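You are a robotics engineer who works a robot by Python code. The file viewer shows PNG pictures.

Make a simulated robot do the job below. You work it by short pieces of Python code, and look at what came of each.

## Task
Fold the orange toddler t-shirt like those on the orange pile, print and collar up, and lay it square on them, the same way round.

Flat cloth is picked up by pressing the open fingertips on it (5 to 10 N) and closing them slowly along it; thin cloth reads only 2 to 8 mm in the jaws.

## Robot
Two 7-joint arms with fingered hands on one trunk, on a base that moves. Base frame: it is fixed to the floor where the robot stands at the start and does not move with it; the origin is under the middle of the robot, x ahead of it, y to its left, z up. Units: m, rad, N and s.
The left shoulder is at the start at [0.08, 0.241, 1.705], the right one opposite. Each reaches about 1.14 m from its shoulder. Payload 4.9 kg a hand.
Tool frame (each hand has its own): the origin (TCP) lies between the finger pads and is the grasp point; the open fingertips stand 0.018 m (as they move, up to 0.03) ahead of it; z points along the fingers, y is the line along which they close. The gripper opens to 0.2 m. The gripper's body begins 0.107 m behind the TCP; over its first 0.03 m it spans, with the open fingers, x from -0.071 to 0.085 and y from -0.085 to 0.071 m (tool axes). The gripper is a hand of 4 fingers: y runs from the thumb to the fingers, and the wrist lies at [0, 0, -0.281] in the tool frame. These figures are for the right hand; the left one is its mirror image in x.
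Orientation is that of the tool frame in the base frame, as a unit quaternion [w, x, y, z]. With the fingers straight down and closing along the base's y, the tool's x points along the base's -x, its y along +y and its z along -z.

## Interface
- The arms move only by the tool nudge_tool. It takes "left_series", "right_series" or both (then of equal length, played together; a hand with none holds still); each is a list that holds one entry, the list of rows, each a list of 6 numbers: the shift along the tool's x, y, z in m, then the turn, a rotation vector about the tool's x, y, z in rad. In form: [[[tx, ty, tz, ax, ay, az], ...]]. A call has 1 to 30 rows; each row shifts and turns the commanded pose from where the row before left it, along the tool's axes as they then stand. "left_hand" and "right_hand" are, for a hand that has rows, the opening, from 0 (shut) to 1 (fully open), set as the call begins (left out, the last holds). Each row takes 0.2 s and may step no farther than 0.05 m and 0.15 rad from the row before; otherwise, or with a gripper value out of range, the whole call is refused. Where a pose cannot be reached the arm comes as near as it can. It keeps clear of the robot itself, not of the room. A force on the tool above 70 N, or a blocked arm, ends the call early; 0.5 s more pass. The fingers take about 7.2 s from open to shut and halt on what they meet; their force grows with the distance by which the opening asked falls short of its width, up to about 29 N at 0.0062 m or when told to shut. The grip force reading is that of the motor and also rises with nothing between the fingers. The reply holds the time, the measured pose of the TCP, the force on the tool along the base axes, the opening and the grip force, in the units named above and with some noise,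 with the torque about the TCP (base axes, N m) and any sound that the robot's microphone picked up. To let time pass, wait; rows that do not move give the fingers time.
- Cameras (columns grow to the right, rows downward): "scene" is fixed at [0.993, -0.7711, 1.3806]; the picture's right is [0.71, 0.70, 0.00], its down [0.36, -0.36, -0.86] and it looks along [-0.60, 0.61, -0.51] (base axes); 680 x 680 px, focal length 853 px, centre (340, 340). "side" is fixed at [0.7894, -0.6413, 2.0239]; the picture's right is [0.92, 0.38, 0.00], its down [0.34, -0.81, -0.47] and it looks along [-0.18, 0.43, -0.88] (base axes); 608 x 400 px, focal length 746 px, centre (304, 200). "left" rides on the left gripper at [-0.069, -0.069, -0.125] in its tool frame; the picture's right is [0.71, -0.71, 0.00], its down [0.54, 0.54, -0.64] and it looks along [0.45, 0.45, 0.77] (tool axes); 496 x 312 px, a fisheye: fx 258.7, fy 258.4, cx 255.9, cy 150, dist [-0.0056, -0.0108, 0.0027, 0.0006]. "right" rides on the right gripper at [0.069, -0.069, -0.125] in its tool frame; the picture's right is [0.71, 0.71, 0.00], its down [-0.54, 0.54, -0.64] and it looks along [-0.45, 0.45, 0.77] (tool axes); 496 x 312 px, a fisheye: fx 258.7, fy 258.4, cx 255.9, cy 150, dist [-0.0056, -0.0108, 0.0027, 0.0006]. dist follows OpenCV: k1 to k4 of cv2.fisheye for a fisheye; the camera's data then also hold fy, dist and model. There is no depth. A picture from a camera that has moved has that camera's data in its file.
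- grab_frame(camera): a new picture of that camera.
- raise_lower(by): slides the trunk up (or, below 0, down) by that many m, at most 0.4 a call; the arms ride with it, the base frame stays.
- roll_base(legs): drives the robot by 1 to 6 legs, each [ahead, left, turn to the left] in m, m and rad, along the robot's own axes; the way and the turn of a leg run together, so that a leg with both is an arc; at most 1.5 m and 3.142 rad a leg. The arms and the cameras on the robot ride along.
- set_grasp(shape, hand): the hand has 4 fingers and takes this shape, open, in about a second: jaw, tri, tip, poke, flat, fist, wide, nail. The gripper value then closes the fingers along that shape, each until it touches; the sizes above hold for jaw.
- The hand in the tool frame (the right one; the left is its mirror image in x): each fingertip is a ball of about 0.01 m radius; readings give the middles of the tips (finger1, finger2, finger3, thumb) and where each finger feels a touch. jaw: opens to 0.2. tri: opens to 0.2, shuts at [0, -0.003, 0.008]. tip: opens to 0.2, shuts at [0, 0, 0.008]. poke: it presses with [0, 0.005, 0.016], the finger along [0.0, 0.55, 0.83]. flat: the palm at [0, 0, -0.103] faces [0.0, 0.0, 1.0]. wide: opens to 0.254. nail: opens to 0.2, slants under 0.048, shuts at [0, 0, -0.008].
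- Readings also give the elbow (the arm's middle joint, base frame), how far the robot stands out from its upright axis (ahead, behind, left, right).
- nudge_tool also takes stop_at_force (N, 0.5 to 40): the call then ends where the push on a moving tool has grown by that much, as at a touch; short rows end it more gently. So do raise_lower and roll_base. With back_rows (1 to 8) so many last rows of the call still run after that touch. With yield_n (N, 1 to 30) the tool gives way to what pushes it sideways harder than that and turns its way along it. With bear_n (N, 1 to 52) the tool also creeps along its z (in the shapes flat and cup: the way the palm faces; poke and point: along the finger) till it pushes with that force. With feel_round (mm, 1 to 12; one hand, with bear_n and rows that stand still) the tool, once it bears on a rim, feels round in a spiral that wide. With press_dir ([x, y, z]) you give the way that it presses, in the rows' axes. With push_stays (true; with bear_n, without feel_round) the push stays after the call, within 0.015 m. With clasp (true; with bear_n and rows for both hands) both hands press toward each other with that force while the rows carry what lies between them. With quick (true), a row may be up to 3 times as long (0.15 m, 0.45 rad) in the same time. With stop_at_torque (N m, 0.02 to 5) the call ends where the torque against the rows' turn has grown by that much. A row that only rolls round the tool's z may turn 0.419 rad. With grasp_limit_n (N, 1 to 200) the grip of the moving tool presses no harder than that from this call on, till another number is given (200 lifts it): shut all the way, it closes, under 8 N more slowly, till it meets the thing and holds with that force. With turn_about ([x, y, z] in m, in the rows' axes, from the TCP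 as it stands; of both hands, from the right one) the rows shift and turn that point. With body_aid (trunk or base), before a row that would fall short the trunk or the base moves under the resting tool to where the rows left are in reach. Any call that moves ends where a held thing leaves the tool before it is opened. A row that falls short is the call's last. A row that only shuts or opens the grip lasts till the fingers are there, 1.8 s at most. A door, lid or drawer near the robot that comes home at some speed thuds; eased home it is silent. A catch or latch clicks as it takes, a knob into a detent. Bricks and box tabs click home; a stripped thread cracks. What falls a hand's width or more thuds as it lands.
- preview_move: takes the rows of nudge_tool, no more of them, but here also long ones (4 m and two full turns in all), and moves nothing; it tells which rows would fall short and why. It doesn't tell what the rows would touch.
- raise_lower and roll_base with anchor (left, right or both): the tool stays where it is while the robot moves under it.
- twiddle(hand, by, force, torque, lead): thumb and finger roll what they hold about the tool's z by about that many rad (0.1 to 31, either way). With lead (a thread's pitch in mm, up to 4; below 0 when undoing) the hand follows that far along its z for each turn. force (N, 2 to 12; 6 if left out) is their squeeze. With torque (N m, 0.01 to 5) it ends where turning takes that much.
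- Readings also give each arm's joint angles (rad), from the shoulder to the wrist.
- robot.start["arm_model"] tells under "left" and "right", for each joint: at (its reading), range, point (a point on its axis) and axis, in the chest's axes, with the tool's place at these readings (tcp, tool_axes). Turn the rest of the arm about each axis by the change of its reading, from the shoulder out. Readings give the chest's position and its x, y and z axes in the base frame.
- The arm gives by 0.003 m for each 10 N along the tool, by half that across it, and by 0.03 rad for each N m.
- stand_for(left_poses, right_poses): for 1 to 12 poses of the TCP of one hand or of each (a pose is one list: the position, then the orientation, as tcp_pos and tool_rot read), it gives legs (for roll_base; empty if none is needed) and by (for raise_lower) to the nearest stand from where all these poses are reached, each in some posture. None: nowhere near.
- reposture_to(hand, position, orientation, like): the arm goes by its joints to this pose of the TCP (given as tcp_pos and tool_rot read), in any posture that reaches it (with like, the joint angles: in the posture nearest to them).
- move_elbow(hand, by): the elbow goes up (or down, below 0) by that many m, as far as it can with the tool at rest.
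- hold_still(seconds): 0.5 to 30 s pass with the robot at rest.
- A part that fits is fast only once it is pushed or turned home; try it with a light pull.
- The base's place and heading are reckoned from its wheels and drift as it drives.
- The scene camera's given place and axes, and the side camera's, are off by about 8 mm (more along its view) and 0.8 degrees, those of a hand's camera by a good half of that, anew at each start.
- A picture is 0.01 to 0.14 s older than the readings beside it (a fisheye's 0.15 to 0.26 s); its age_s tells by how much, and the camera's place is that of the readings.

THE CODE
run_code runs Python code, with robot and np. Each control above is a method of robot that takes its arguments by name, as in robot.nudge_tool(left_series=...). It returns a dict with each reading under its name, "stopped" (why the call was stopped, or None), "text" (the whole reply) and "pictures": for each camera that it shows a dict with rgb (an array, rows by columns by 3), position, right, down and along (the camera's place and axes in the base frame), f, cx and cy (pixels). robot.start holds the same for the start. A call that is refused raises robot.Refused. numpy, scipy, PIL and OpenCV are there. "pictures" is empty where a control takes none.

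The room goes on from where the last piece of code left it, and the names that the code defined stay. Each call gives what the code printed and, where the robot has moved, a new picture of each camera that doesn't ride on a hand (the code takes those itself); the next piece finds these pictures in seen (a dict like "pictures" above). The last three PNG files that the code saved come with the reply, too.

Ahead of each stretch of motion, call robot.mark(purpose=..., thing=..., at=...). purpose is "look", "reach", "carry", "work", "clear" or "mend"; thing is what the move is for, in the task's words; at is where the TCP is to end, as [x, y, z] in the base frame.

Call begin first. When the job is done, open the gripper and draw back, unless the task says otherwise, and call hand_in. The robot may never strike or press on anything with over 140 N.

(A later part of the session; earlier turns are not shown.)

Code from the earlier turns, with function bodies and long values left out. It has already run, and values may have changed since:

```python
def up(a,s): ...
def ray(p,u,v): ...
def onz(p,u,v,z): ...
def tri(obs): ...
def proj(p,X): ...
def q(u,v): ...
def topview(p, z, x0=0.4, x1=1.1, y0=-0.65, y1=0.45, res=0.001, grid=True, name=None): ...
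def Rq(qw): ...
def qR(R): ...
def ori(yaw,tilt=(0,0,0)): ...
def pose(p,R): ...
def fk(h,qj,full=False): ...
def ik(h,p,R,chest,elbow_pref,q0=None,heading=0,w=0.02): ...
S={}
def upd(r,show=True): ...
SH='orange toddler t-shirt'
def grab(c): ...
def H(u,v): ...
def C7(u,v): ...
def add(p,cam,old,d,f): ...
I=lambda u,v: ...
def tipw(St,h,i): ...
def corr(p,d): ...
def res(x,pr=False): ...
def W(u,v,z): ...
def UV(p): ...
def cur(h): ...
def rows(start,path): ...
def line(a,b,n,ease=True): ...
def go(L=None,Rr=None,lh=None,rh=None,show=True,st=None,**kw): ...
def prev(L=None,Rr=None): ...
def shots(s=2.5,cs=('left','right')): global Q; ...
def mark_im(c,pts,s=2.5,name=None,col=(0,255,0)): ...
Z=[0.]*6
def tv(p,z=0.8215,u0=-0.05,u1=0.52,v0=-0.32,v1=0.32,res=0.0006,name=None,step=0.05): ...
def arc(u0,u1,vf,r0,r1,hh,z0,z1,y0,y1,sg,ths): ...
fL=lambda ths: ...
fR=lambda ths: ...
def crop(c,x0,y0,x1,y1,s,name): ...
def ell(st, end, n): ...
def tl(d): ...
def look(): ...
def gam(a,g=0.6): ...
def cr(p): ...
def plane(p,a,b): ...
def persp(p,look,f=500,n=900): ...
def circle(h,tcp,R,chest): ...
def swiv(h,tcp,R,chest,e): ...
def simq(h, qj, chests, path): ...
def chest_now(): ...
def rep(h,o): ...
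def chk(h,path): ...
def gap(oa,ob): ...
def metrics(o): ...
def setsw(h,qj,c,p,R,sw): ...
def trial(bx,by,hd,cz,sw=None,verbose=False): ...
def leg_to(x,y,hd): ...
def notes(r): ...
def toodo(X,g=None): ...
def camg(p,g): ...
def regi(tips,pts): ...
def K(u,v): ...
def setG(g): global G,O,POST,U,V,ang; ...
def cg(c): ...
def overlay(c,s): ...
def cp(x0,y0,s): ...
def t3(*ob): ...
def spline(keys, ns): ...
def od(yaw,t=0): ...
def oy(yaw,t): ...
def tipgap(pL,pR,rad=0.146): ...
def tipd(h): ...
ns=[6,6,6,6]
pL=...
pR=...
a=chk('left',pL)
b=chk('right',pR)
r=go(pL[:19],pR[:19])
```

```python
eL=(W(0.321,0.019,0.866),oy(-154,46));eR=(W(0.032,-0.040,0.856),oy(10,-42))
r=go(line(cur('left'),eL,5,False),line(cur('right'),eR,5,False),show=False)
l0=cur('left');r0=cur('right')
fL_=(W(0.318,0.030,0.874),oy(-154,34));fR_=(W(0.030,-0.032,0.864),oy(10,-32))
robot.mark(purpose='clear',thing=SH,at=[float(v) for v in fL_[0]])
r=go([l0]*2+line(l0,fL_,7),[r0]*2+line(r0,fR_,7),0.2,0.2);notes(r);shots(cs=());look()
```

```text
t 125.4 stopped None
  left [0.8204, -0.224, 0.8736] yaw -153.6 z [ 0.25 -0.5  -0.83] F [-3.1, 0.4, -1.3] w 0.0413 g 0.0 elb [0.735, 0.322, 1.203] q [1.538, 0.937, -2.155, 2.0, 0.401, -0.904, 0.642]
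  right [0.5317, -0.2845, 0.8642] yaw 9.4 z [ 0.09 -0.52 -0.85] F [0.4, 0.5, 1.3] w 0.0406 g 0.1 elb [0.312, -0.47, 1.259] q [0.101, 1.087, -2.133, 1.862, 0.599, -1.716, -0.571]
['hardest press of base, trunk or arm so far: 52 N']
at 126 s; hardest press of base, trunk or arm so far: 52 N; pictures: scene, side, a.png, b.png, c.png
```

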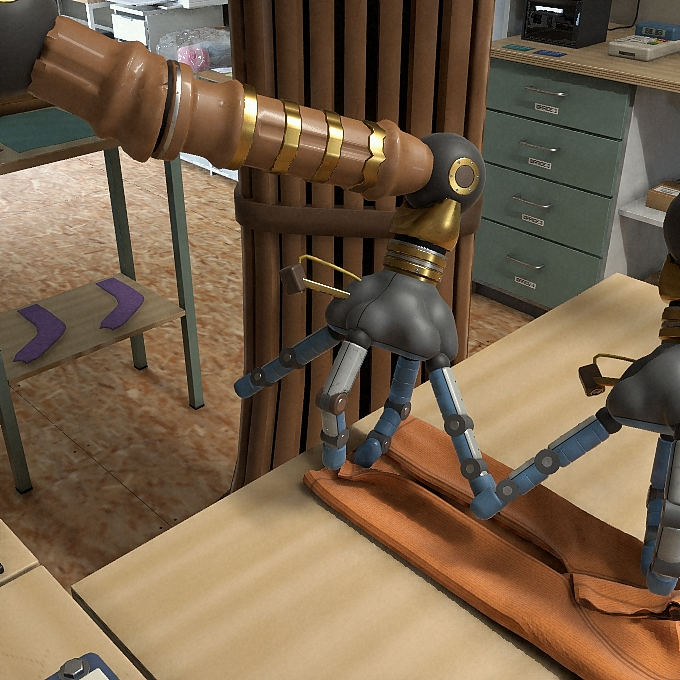

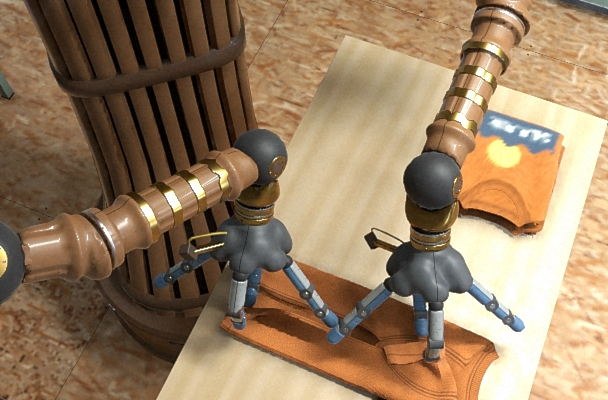

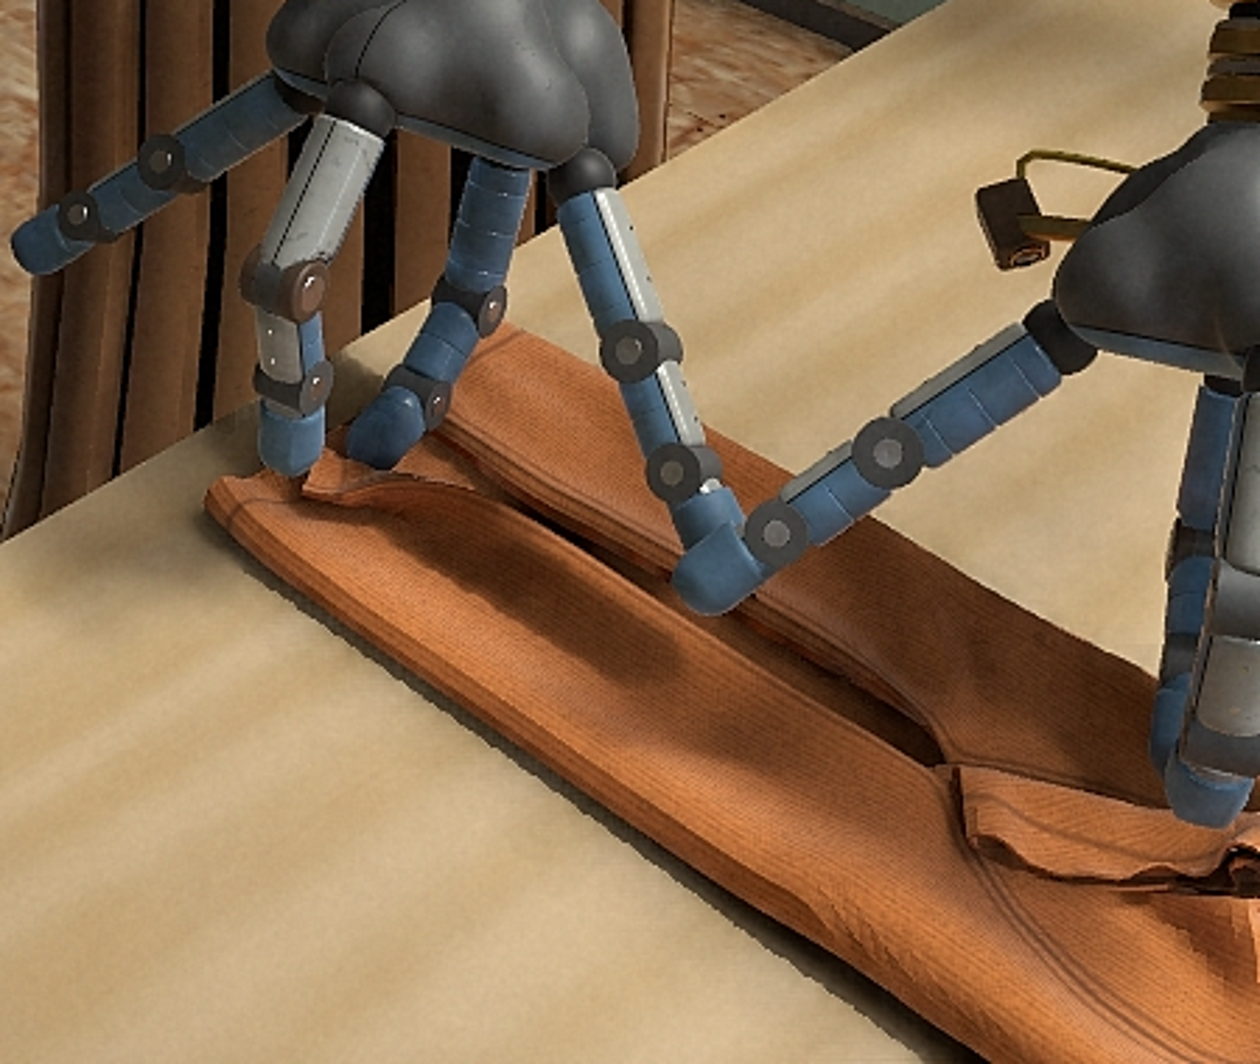

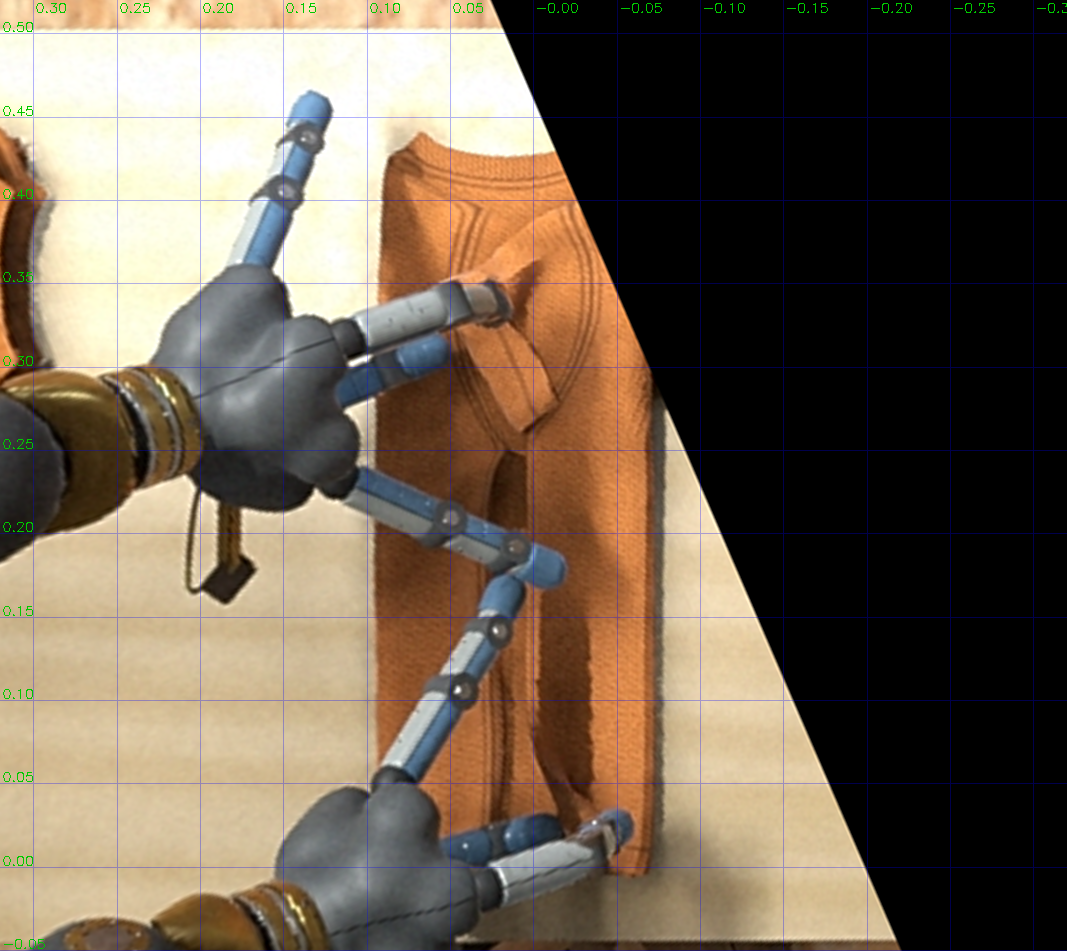

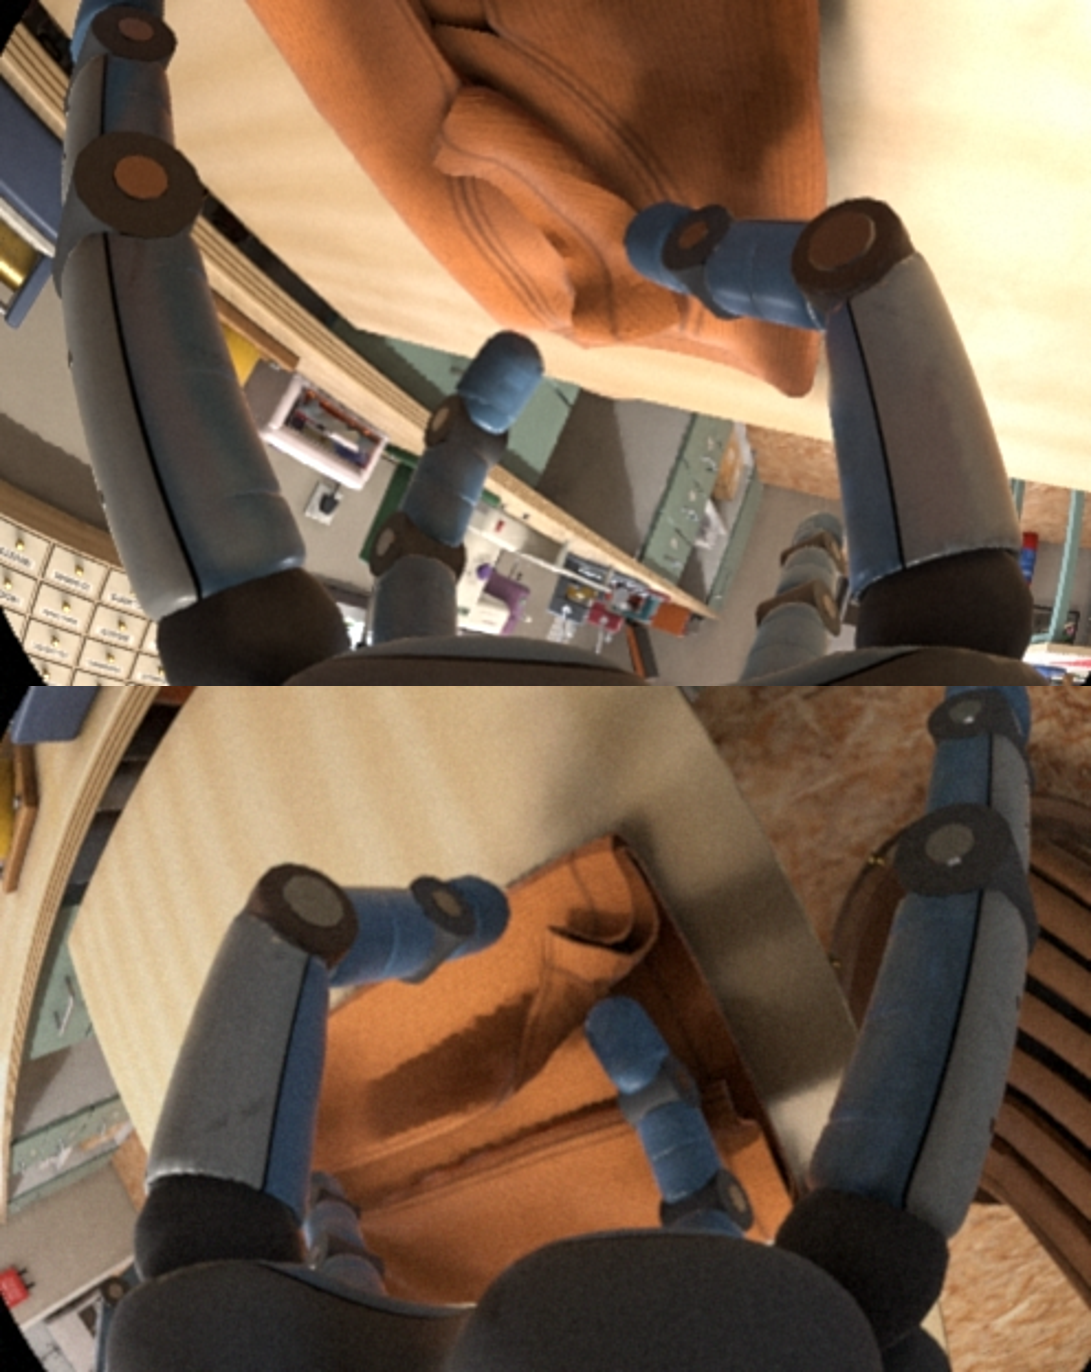

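```python
SC=cp(230,300,2.8)
for nm,c,a,b in [('sleeve low corner','left',(437,160),(975,840)),('pit','left',(462,90),(950,770)),('ear tip','right',(550,928),(305,497)),('fold corner','right',(615,836),(212,487))]:
    print(nm,*t3((Q[c],*K(*a)),(Q['scene'],*SC(*b))))
up(Q['left']['rgb'][20:190,170:390],6).save('a.png');crop('side',360,320,480,400,10,'b.png');tv(Q['scene'],z=0.838,u0=-0.05,u1=0.4,v0=-0.12,v1=0.15,res=0.0004,name='c.png')
print([np.r_[UV(tipw(S,h,i)),tipw(S,h,i)[2].round(3)] for h in('left','right') for i in range(4)])
```

```text
sleeve low corner [ 0.283  -0.022   0.8432] [0.0007, 0.0007]
pit [2.605e-01 5.000e-04 8.391e-01] [0.0007, 0.0007]
ear tip [ 0.0284 -0.0516  0.8384] [0.0015, 0.0015]
fold corner [-0.005  -0.0673  0.8325] [0.0026, 0.0026]
[array([ 0.1841, -0.0281,  0.885 ]), array([0.3315, 0.003 , 0.884 ]), array([0.4452, 0.1015, 0.885 ]), array([0.3084, 0.0471, 0.85  ]), array([-0.1156, -0.048 ,  0.875 ]), array([ 0.0257, -0.0109,  0.841 ]), array([ 0.1698, -0.0021,  0.874 ]), array([ 0.0347, -0.0615,  0.873 ])]
at 126 s; hardest press of base, trunk or arm so far: 52 N; pictures: a.png, b.png, c.png
```

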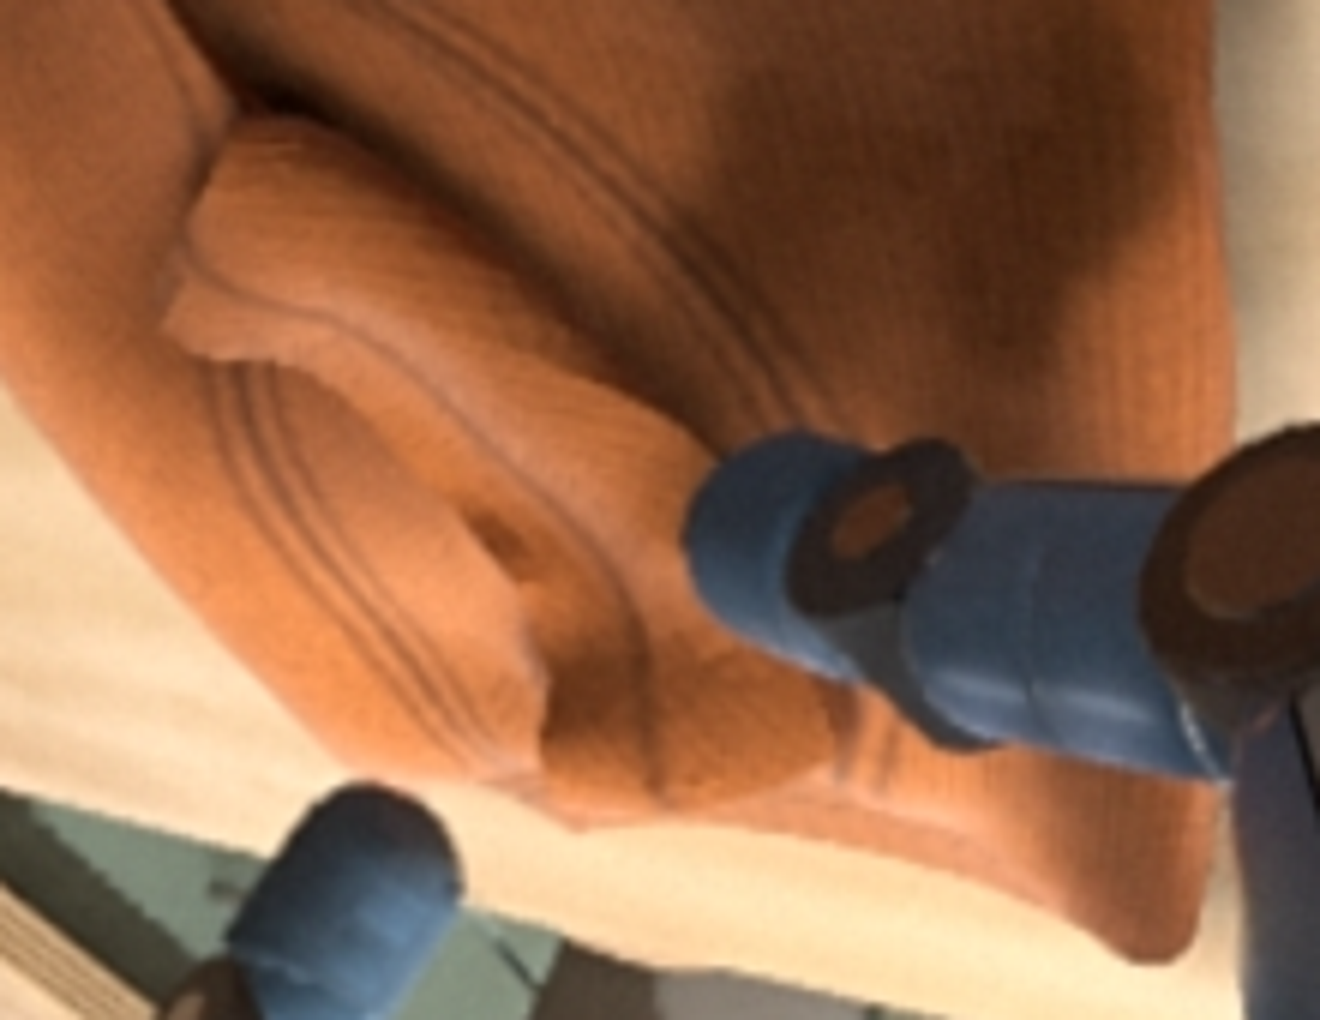

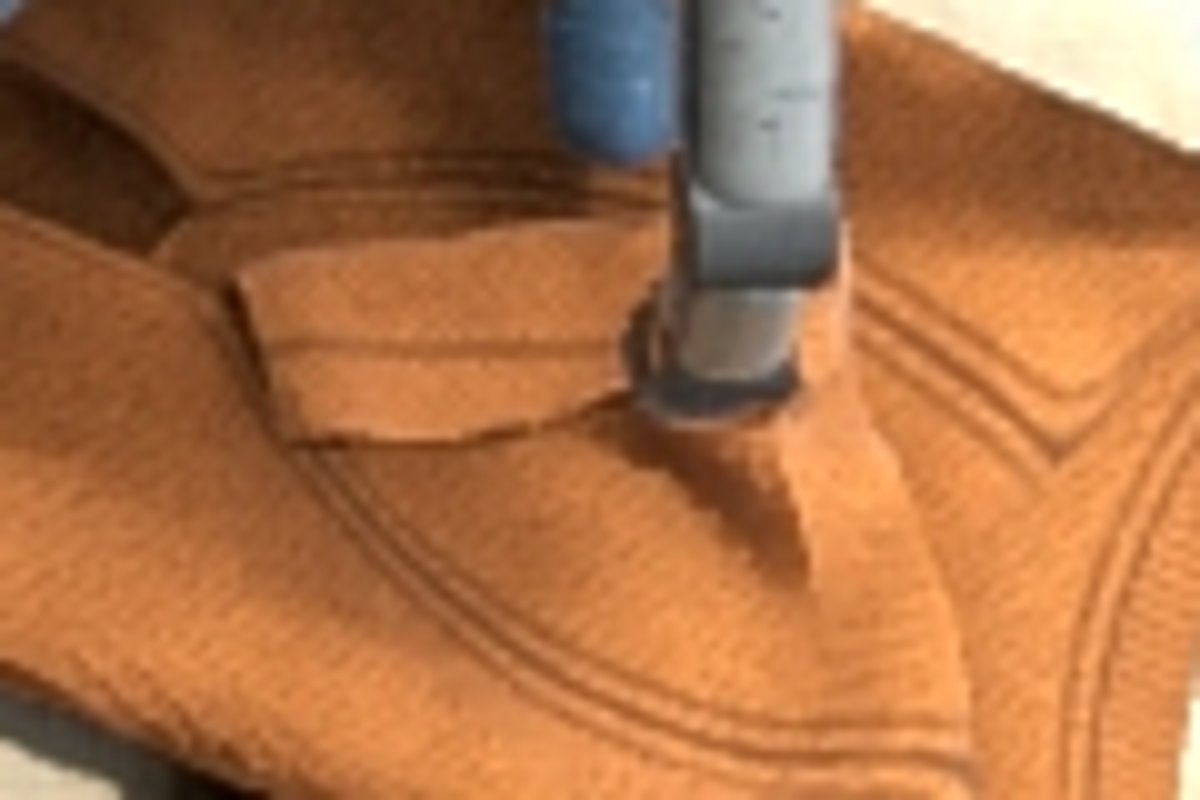

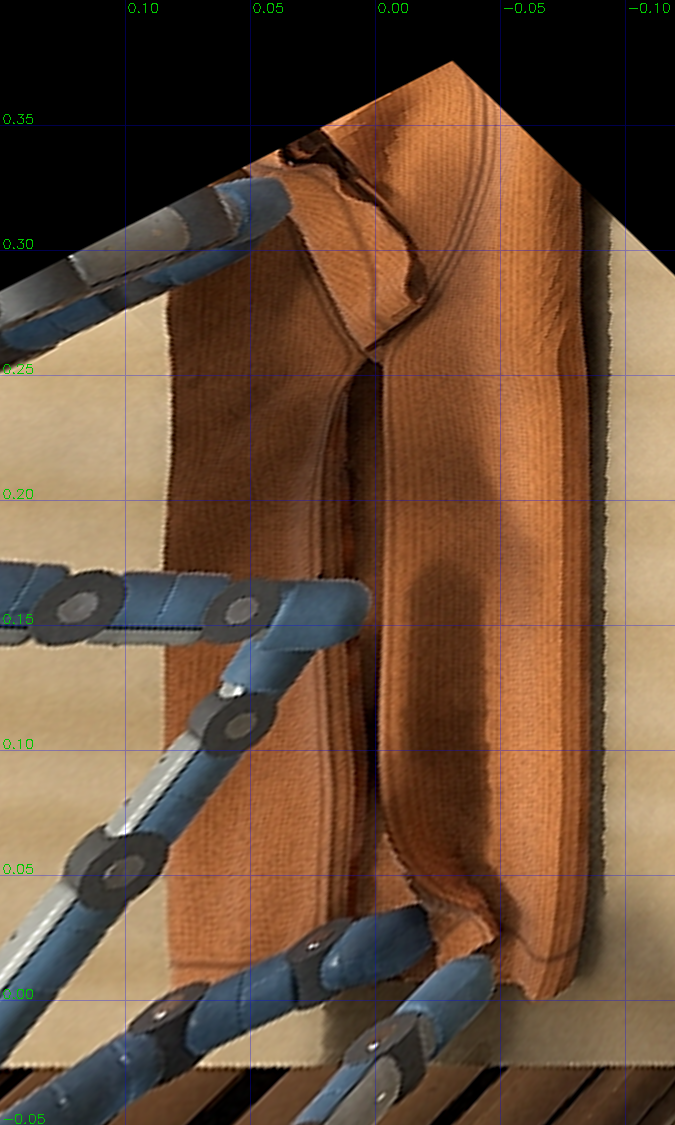

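```python
l0=cur('left');r0=cur('right')
wL=spline([l0,(W(0.326,0.02,0.895),oy(-135,22)),(W(0.326,-0.014,0.888),oy(-70,3)),(W(0.324,-0.019,0.8545),oy(-58,0))],[4,10,5])
wR=[r0]*2+spline([r0,(W(0.016,-0.036,0.884),oy(4,-26)),(W(0.034,-0.064,0.878),oy(-56,-3)),(W(0.037,-0.068,0.8505),oy(-65,0))],[4,9,4])
a=chk('left',wL);b=chk('right',wR);print(gap(a,b),tipgap(wL,wR))
ql=a[-1][0];c=chest_now()
for t0_ in (45,55):
    seq=[wL[-1],(W(0.285,0.068,0.855),oy(-60,0)),(W(0.2,0.04,0.93),oy(-75,15)),(W(-0.08,0.01,0.88),oy(-90,t0_)),(W(-0.06,0.01,0.825),oy(-90,t0_)),(W(0.15,0.01,1.0),oy(-90,10)),(W(0.35,0.01,0.865),oy(-90,-38))]
    q_=ql
    for i in range(len(seq)-1):
        o=simq('left',q_,c,line(seq[i],seq[i+1],8));q_=o[-1][0];rep(' L%d'%i,o)
```

```text
left end q [ 0.94  0.54 -1.29  1.58  0.52 -1.72  1.82] elbow [0.684 0.116 1.108] post 0.517 min y 0.116 min z 1.108 |j6| 1.78 j4 1.58..2.00 j1 0.94..1.53 j3 2.15 j7 1.82 err 0.000
right end q [ 0.56  0.78 -1.79  1.77  0.76 -1.56 -0.  ] elbow [ 0.152 -0.467  1.165] post 0.197 min y -0.495 min z 1.165 |j6| 1.71 j4 1.77..1.92 j1 0.11..0.56 j3 2.14 j7 0.58 err 0.000
0.233 [0.05, 0.067, 0.079, 0.091, 0.103, 0.116, 0.121, 0.129, 0.14, 0.154, 0.171, 0.192, 0.216, 0.242, 0.261, 0.27, 0.278, 0.276, 0.267]
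 L0 end q [ 1.38  0.37 -1.56  1.83  0.39 -1.82  1.67] elbow [0.607 0.182 1.071] post 0.532 min y 0.122 min z 1.071 |j6| 1.82 j4 1.60..1.83 j1 0.97..1.38 j3 1.56 j7 1.82 err 0.000
 L1 end q [ 1.24  0.42 -1.75  2.08  0.17 -2.03  1.73] elbow [0.622 0.163 1.075] post 0.443 min y 0.163 min z 1.070 |j6| 2.03 j4 1.86..2.08 j1 1.24..1.38 j3 1.75 j7 1.73 err 0.000
 L2 end q [ 0.67  0.09 -1.95  1.79 -0.67 -2.13  1.89] elbow [0.459 0.097 1.04 ] post 0.385 min y 0.095 min z 1.040 |j6| 2.16 j4 1.79..2.11 j1 0.67..1.24 j3 2.08 j7 1.96 err 0.000
 L3 end q [ 0.7   0.15 -2.01  1.69 -0.56 -2.04  2.01] elbow [0.485 0.095 1.042] post 0.428 min y 0.095 min z 1.040 |j6| 2.13 j4 1.69..1.79 j1 0.67..0.70 j3 2.01 j7 2.01 err 0.000
 L4 end q [ 1.    0.41 -1.52  2.19  0.29 -2.17  1.57] elbow [0.628 0.12  1.078] post 0.384 min y 0.093 min z 1.046 |j6| 2.17 j4 1.77..2.20 j1 0.74..1.05 j3 2.08 j7 2.01 err 0.000
 L5 end q [ 0.73  0.74 -0.98  0.94  1.13 -1.85  0.94] elbow [0.754 0.058 1.174] post 0.436 min y 0.058 min z 1.078 |j6| 2.13 j4 0.94..2.15 j1 0.73..1.04 j3 1.47 j7 1.52 err 0.000
 L0 end q [ 1.38  0.37 -1.56  1.83  0.39 -1.82  1.67] elbow [0.607 0.182 1.071] post 0.532 min y 0.122 min z 1.071 |j6| 1.82 j4 1.60..1.83 j1 0.97..1.38 j3 1.56 j7 1.82 err 0.000
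 L1 end q [ 1.24  0.42 -1.75  2.08  0.17 -2.03  1.73] elbow [0.622 0.163 1.075] post 0.443 min y 0.163 min z 1.070 |j6| 2.03 j4 1.86..2.08 j1 1.24..1.38 j3 1.75 j7 1.73 err 0.000
 L2 end q [ 0.53 -0.01 -1.79  1.67 -0.93 -2.09  1.83] elbow [0.416 0.107 1.04 ] post 0.385 min y 0.090 min z 1.040 |j6| 2.19 j4 1.67..2.11 j1 0.53..1.23 j3 2.07 j7 1.98 err 0.000
 L3 end q [ 0.52  0.06 -1.82  1.55 -0.79 -2.04  1.98] elbow [0.445 0.097 1.04 ] post 0.443 min y 0.097 min z 1.040 |j6| 2.09 j4 1.55..1.66 j1 0.52..0.52 j3 1.82 j7 1.98 err 0.000
 L4 end q [ 1.    0.44 -1.54  2.19  0.32 -2.16  1.6 ] elbow [0.637 0.122 1.082] post 0.385 min y 0.078 min z 1.046 |j6| 2.16 j4 1.66..2.20 j1 0.54..1.03 j3 2.05 j7 2.04 err 0.000
 L5 end q [ 0.73  0.75 -1.01  0.94  1.15 -1.85  0.94] elbow [0.756 0.059 1.176] post 0.436 min y 0.059 min z 1.082 |j6| 2.12 j4 0.94..2.15 j1 0.73..1.05 j3 1.49 j7 1.55 err 0.000
at 126 s; hardest press of base, trunk or arm so far: 52 N; pictures: none, as the robot has not moved
```

```python
robot.mark(purpose='work',thing=SH,at=[float(v) for v in W(0.285,0.068,0.855)])
r=go(wL,wR,0.15,0.07);notes(r);shots(cs=());look()
```

```text
t 130.0 stopped None
  left [0.8263, -0.2724, 0.8545] yaw -58.3 z [ 0.  0. -1.] F [-2.3, -1.3, -0.2] w 0.0291 g 0.1 elb [0.679, 0.118, 1.107] q [0.967, 0.534, -1.302, 1.6, 0.518, -1.73, 1.82]
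  right [0.5392, -0.3216, 0.8504] yaw -65.1 z [ 0.  0. -1.] F [0.1, 1.0, 1.6] w 0.0134 g 0.0 elb [0.15, -0.47, 1.163] q [0.553, 0.784, -1.789, 1.784, 0.759, -1.567, 0.007]
['hardest press of base, trunk or arm so far: 52 N']
at 130 s; hardest press of base, trunk or arm so far: 52 N; pictures: scene, side, a.png, b.png, c.png
```

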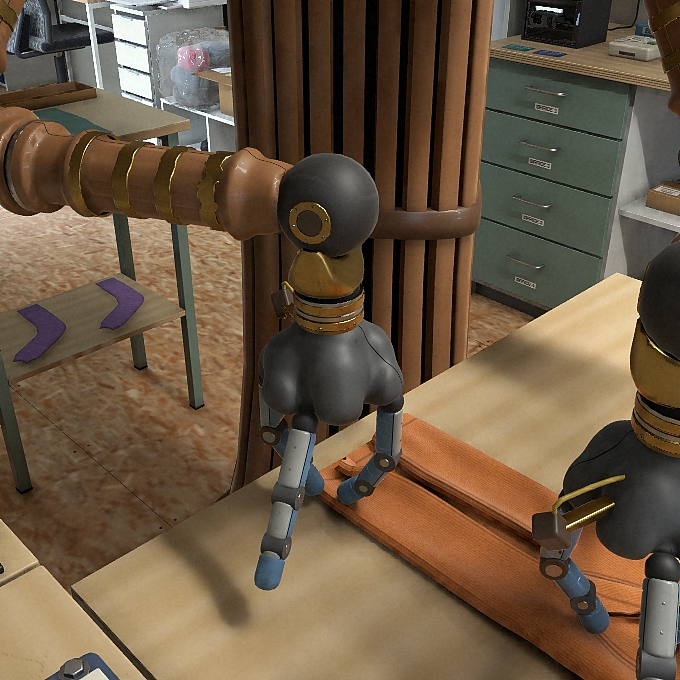

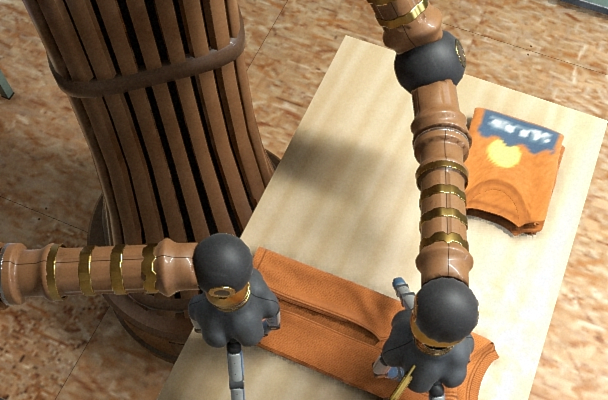

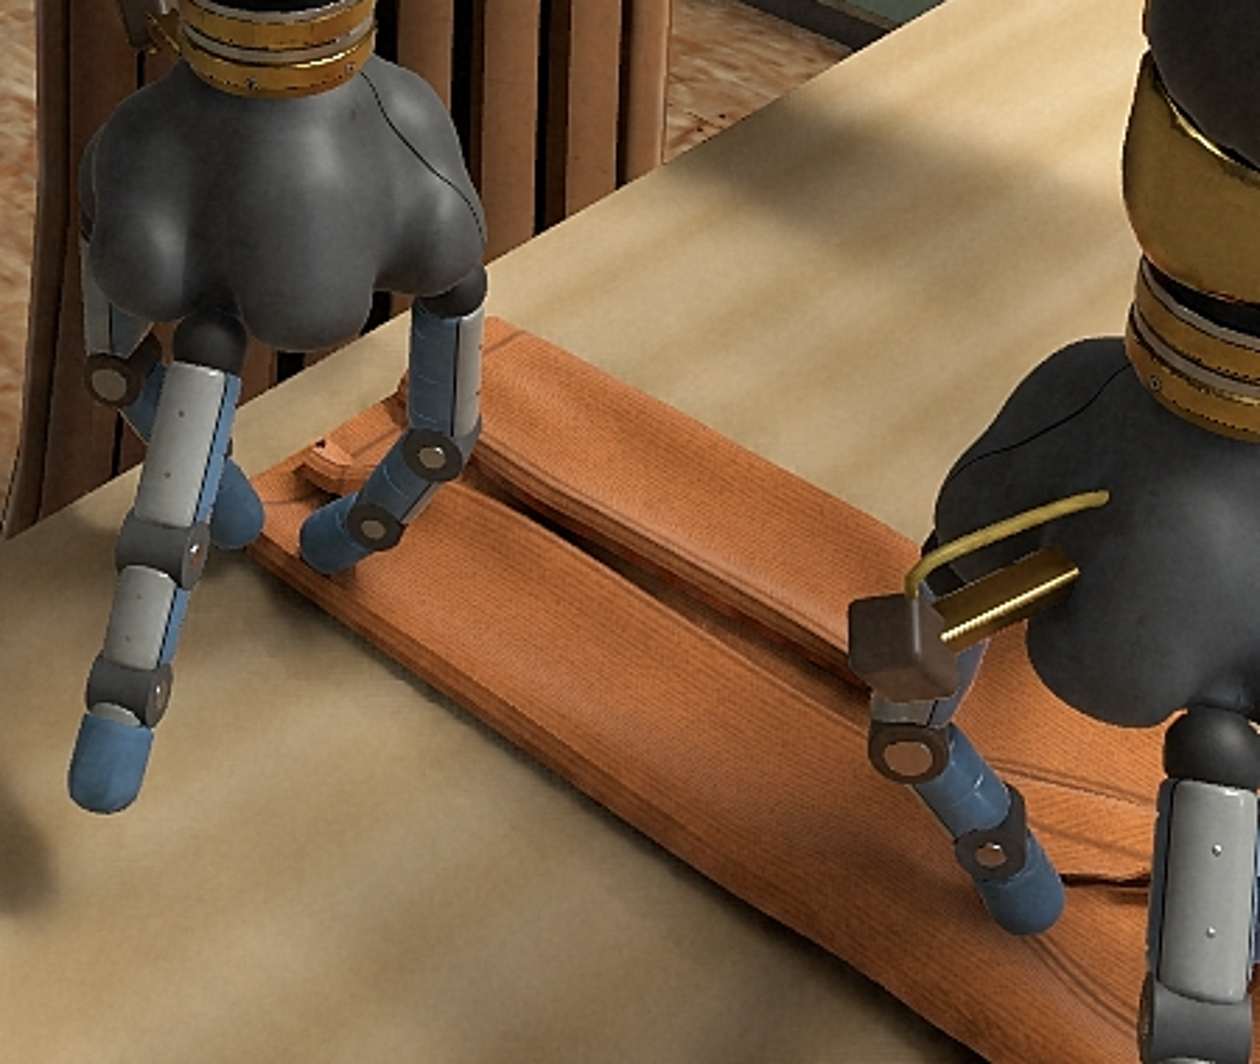

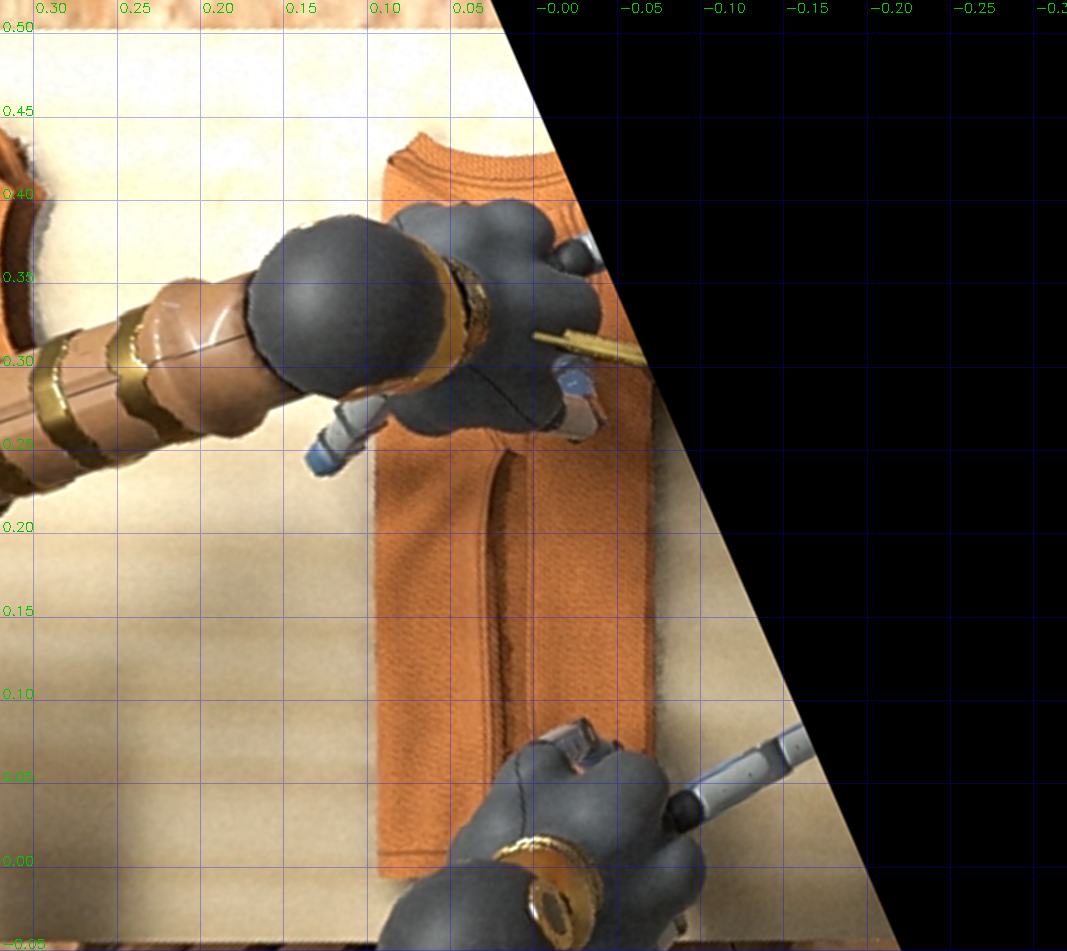

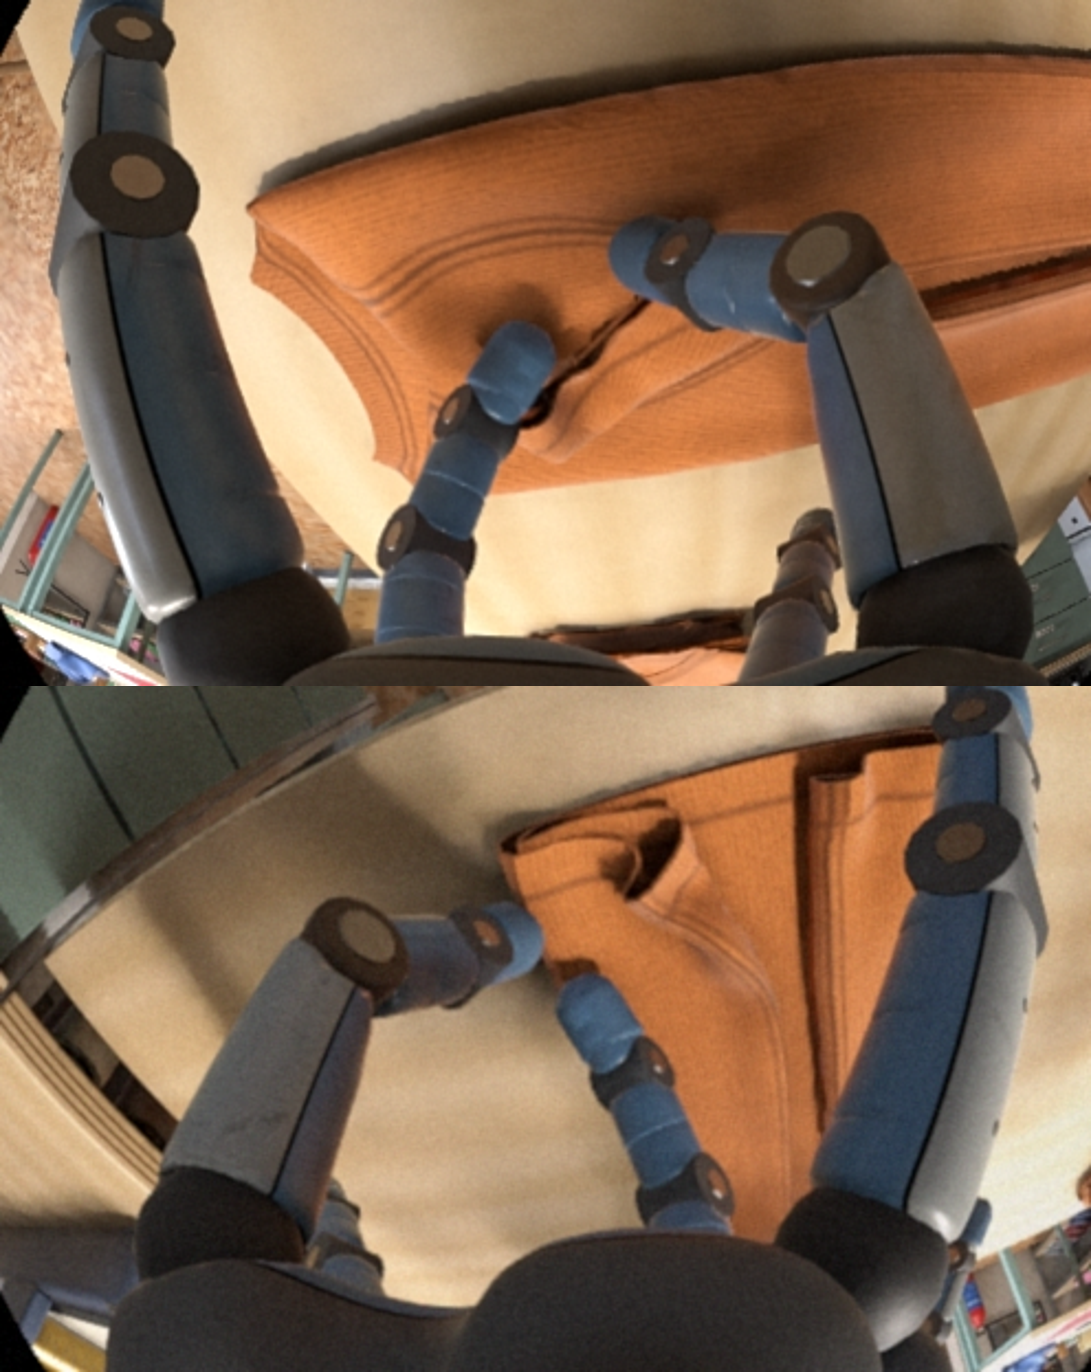

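```python
print(UV(onz(Q['right'],*K(625,895),0.838)))
pL=spline([cur('left'),(W(0.319,-0.007,0.8525),oy(-58,0)),(W(0.300,0.035,0.8525),oy(-58,0)),(W(0.287,0.068,0.8535),oy(-58,0))],[3,7,6])
pR=spline([cur('right'),(W(0.041,-0.048,0.8492),oy(-65,0)),(W(0.028,-0.014,0.848),oy(-65,0)),(W(0.015,0.005,0.8475),oy(-65,0))],[4,7,5])
chk('left',pL);chk('right',pR)
r=go(pL,pR);notes(r);shots(cs=());look()
```

```text
[ 0.018  -0.0387]
left end q [ 1.38  0.37 -1.55  1.83  0.39 -1.82  1.7 ] elbow [0.607 0.181 1.07 ] post 0.530 min y 0.116 min z 1.070 |j6| 1.82 j4 1.58..1.83 j1 0.95..1.38 j3 1.55 j7 1.82 err 0.000
right end q [ 0.54  0.72 -1.86  1.87  0.69 -1.61  0.13] elbow [ 0.153 -0.446  1.145] post 0.248 min y -0.469 min z 1.145 |j6| 1.61 j4 1.77..1.87 j1 0.52..0.56 j3 1.86 j7 0.13 err 0.000
t 135.1 stopped None
  left [0.7892, -0.1859, 0.8538] yaw -58.3 z [ 0. -0. -1.] F [-2.8, -0.1, -0.8] w 0.0291 g 0.1 elb [0.608, 0.186, 1.072] q [1.396, 0.391, -1.573, 1.841, 0.401, -1.815, 1.714]
  right [0.5172, -0.2478, 0.8472] yaw -65.0 z [ 0.  0. -1.] F [1.3, -0.3, 0.4] w 0.0134 g 0.1 elb [0.152, -0.448, 1.144] q [0.536, 0.728, -1.862, 1.876, 0.691, -1.609, 0.136]
['hardest press of base, trunk or arm so far: 52 N']
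at 135 s; hardest press of base, trunk or arm so far: 52 N; pictures: scene, side, a.png, b.png, c.png
```

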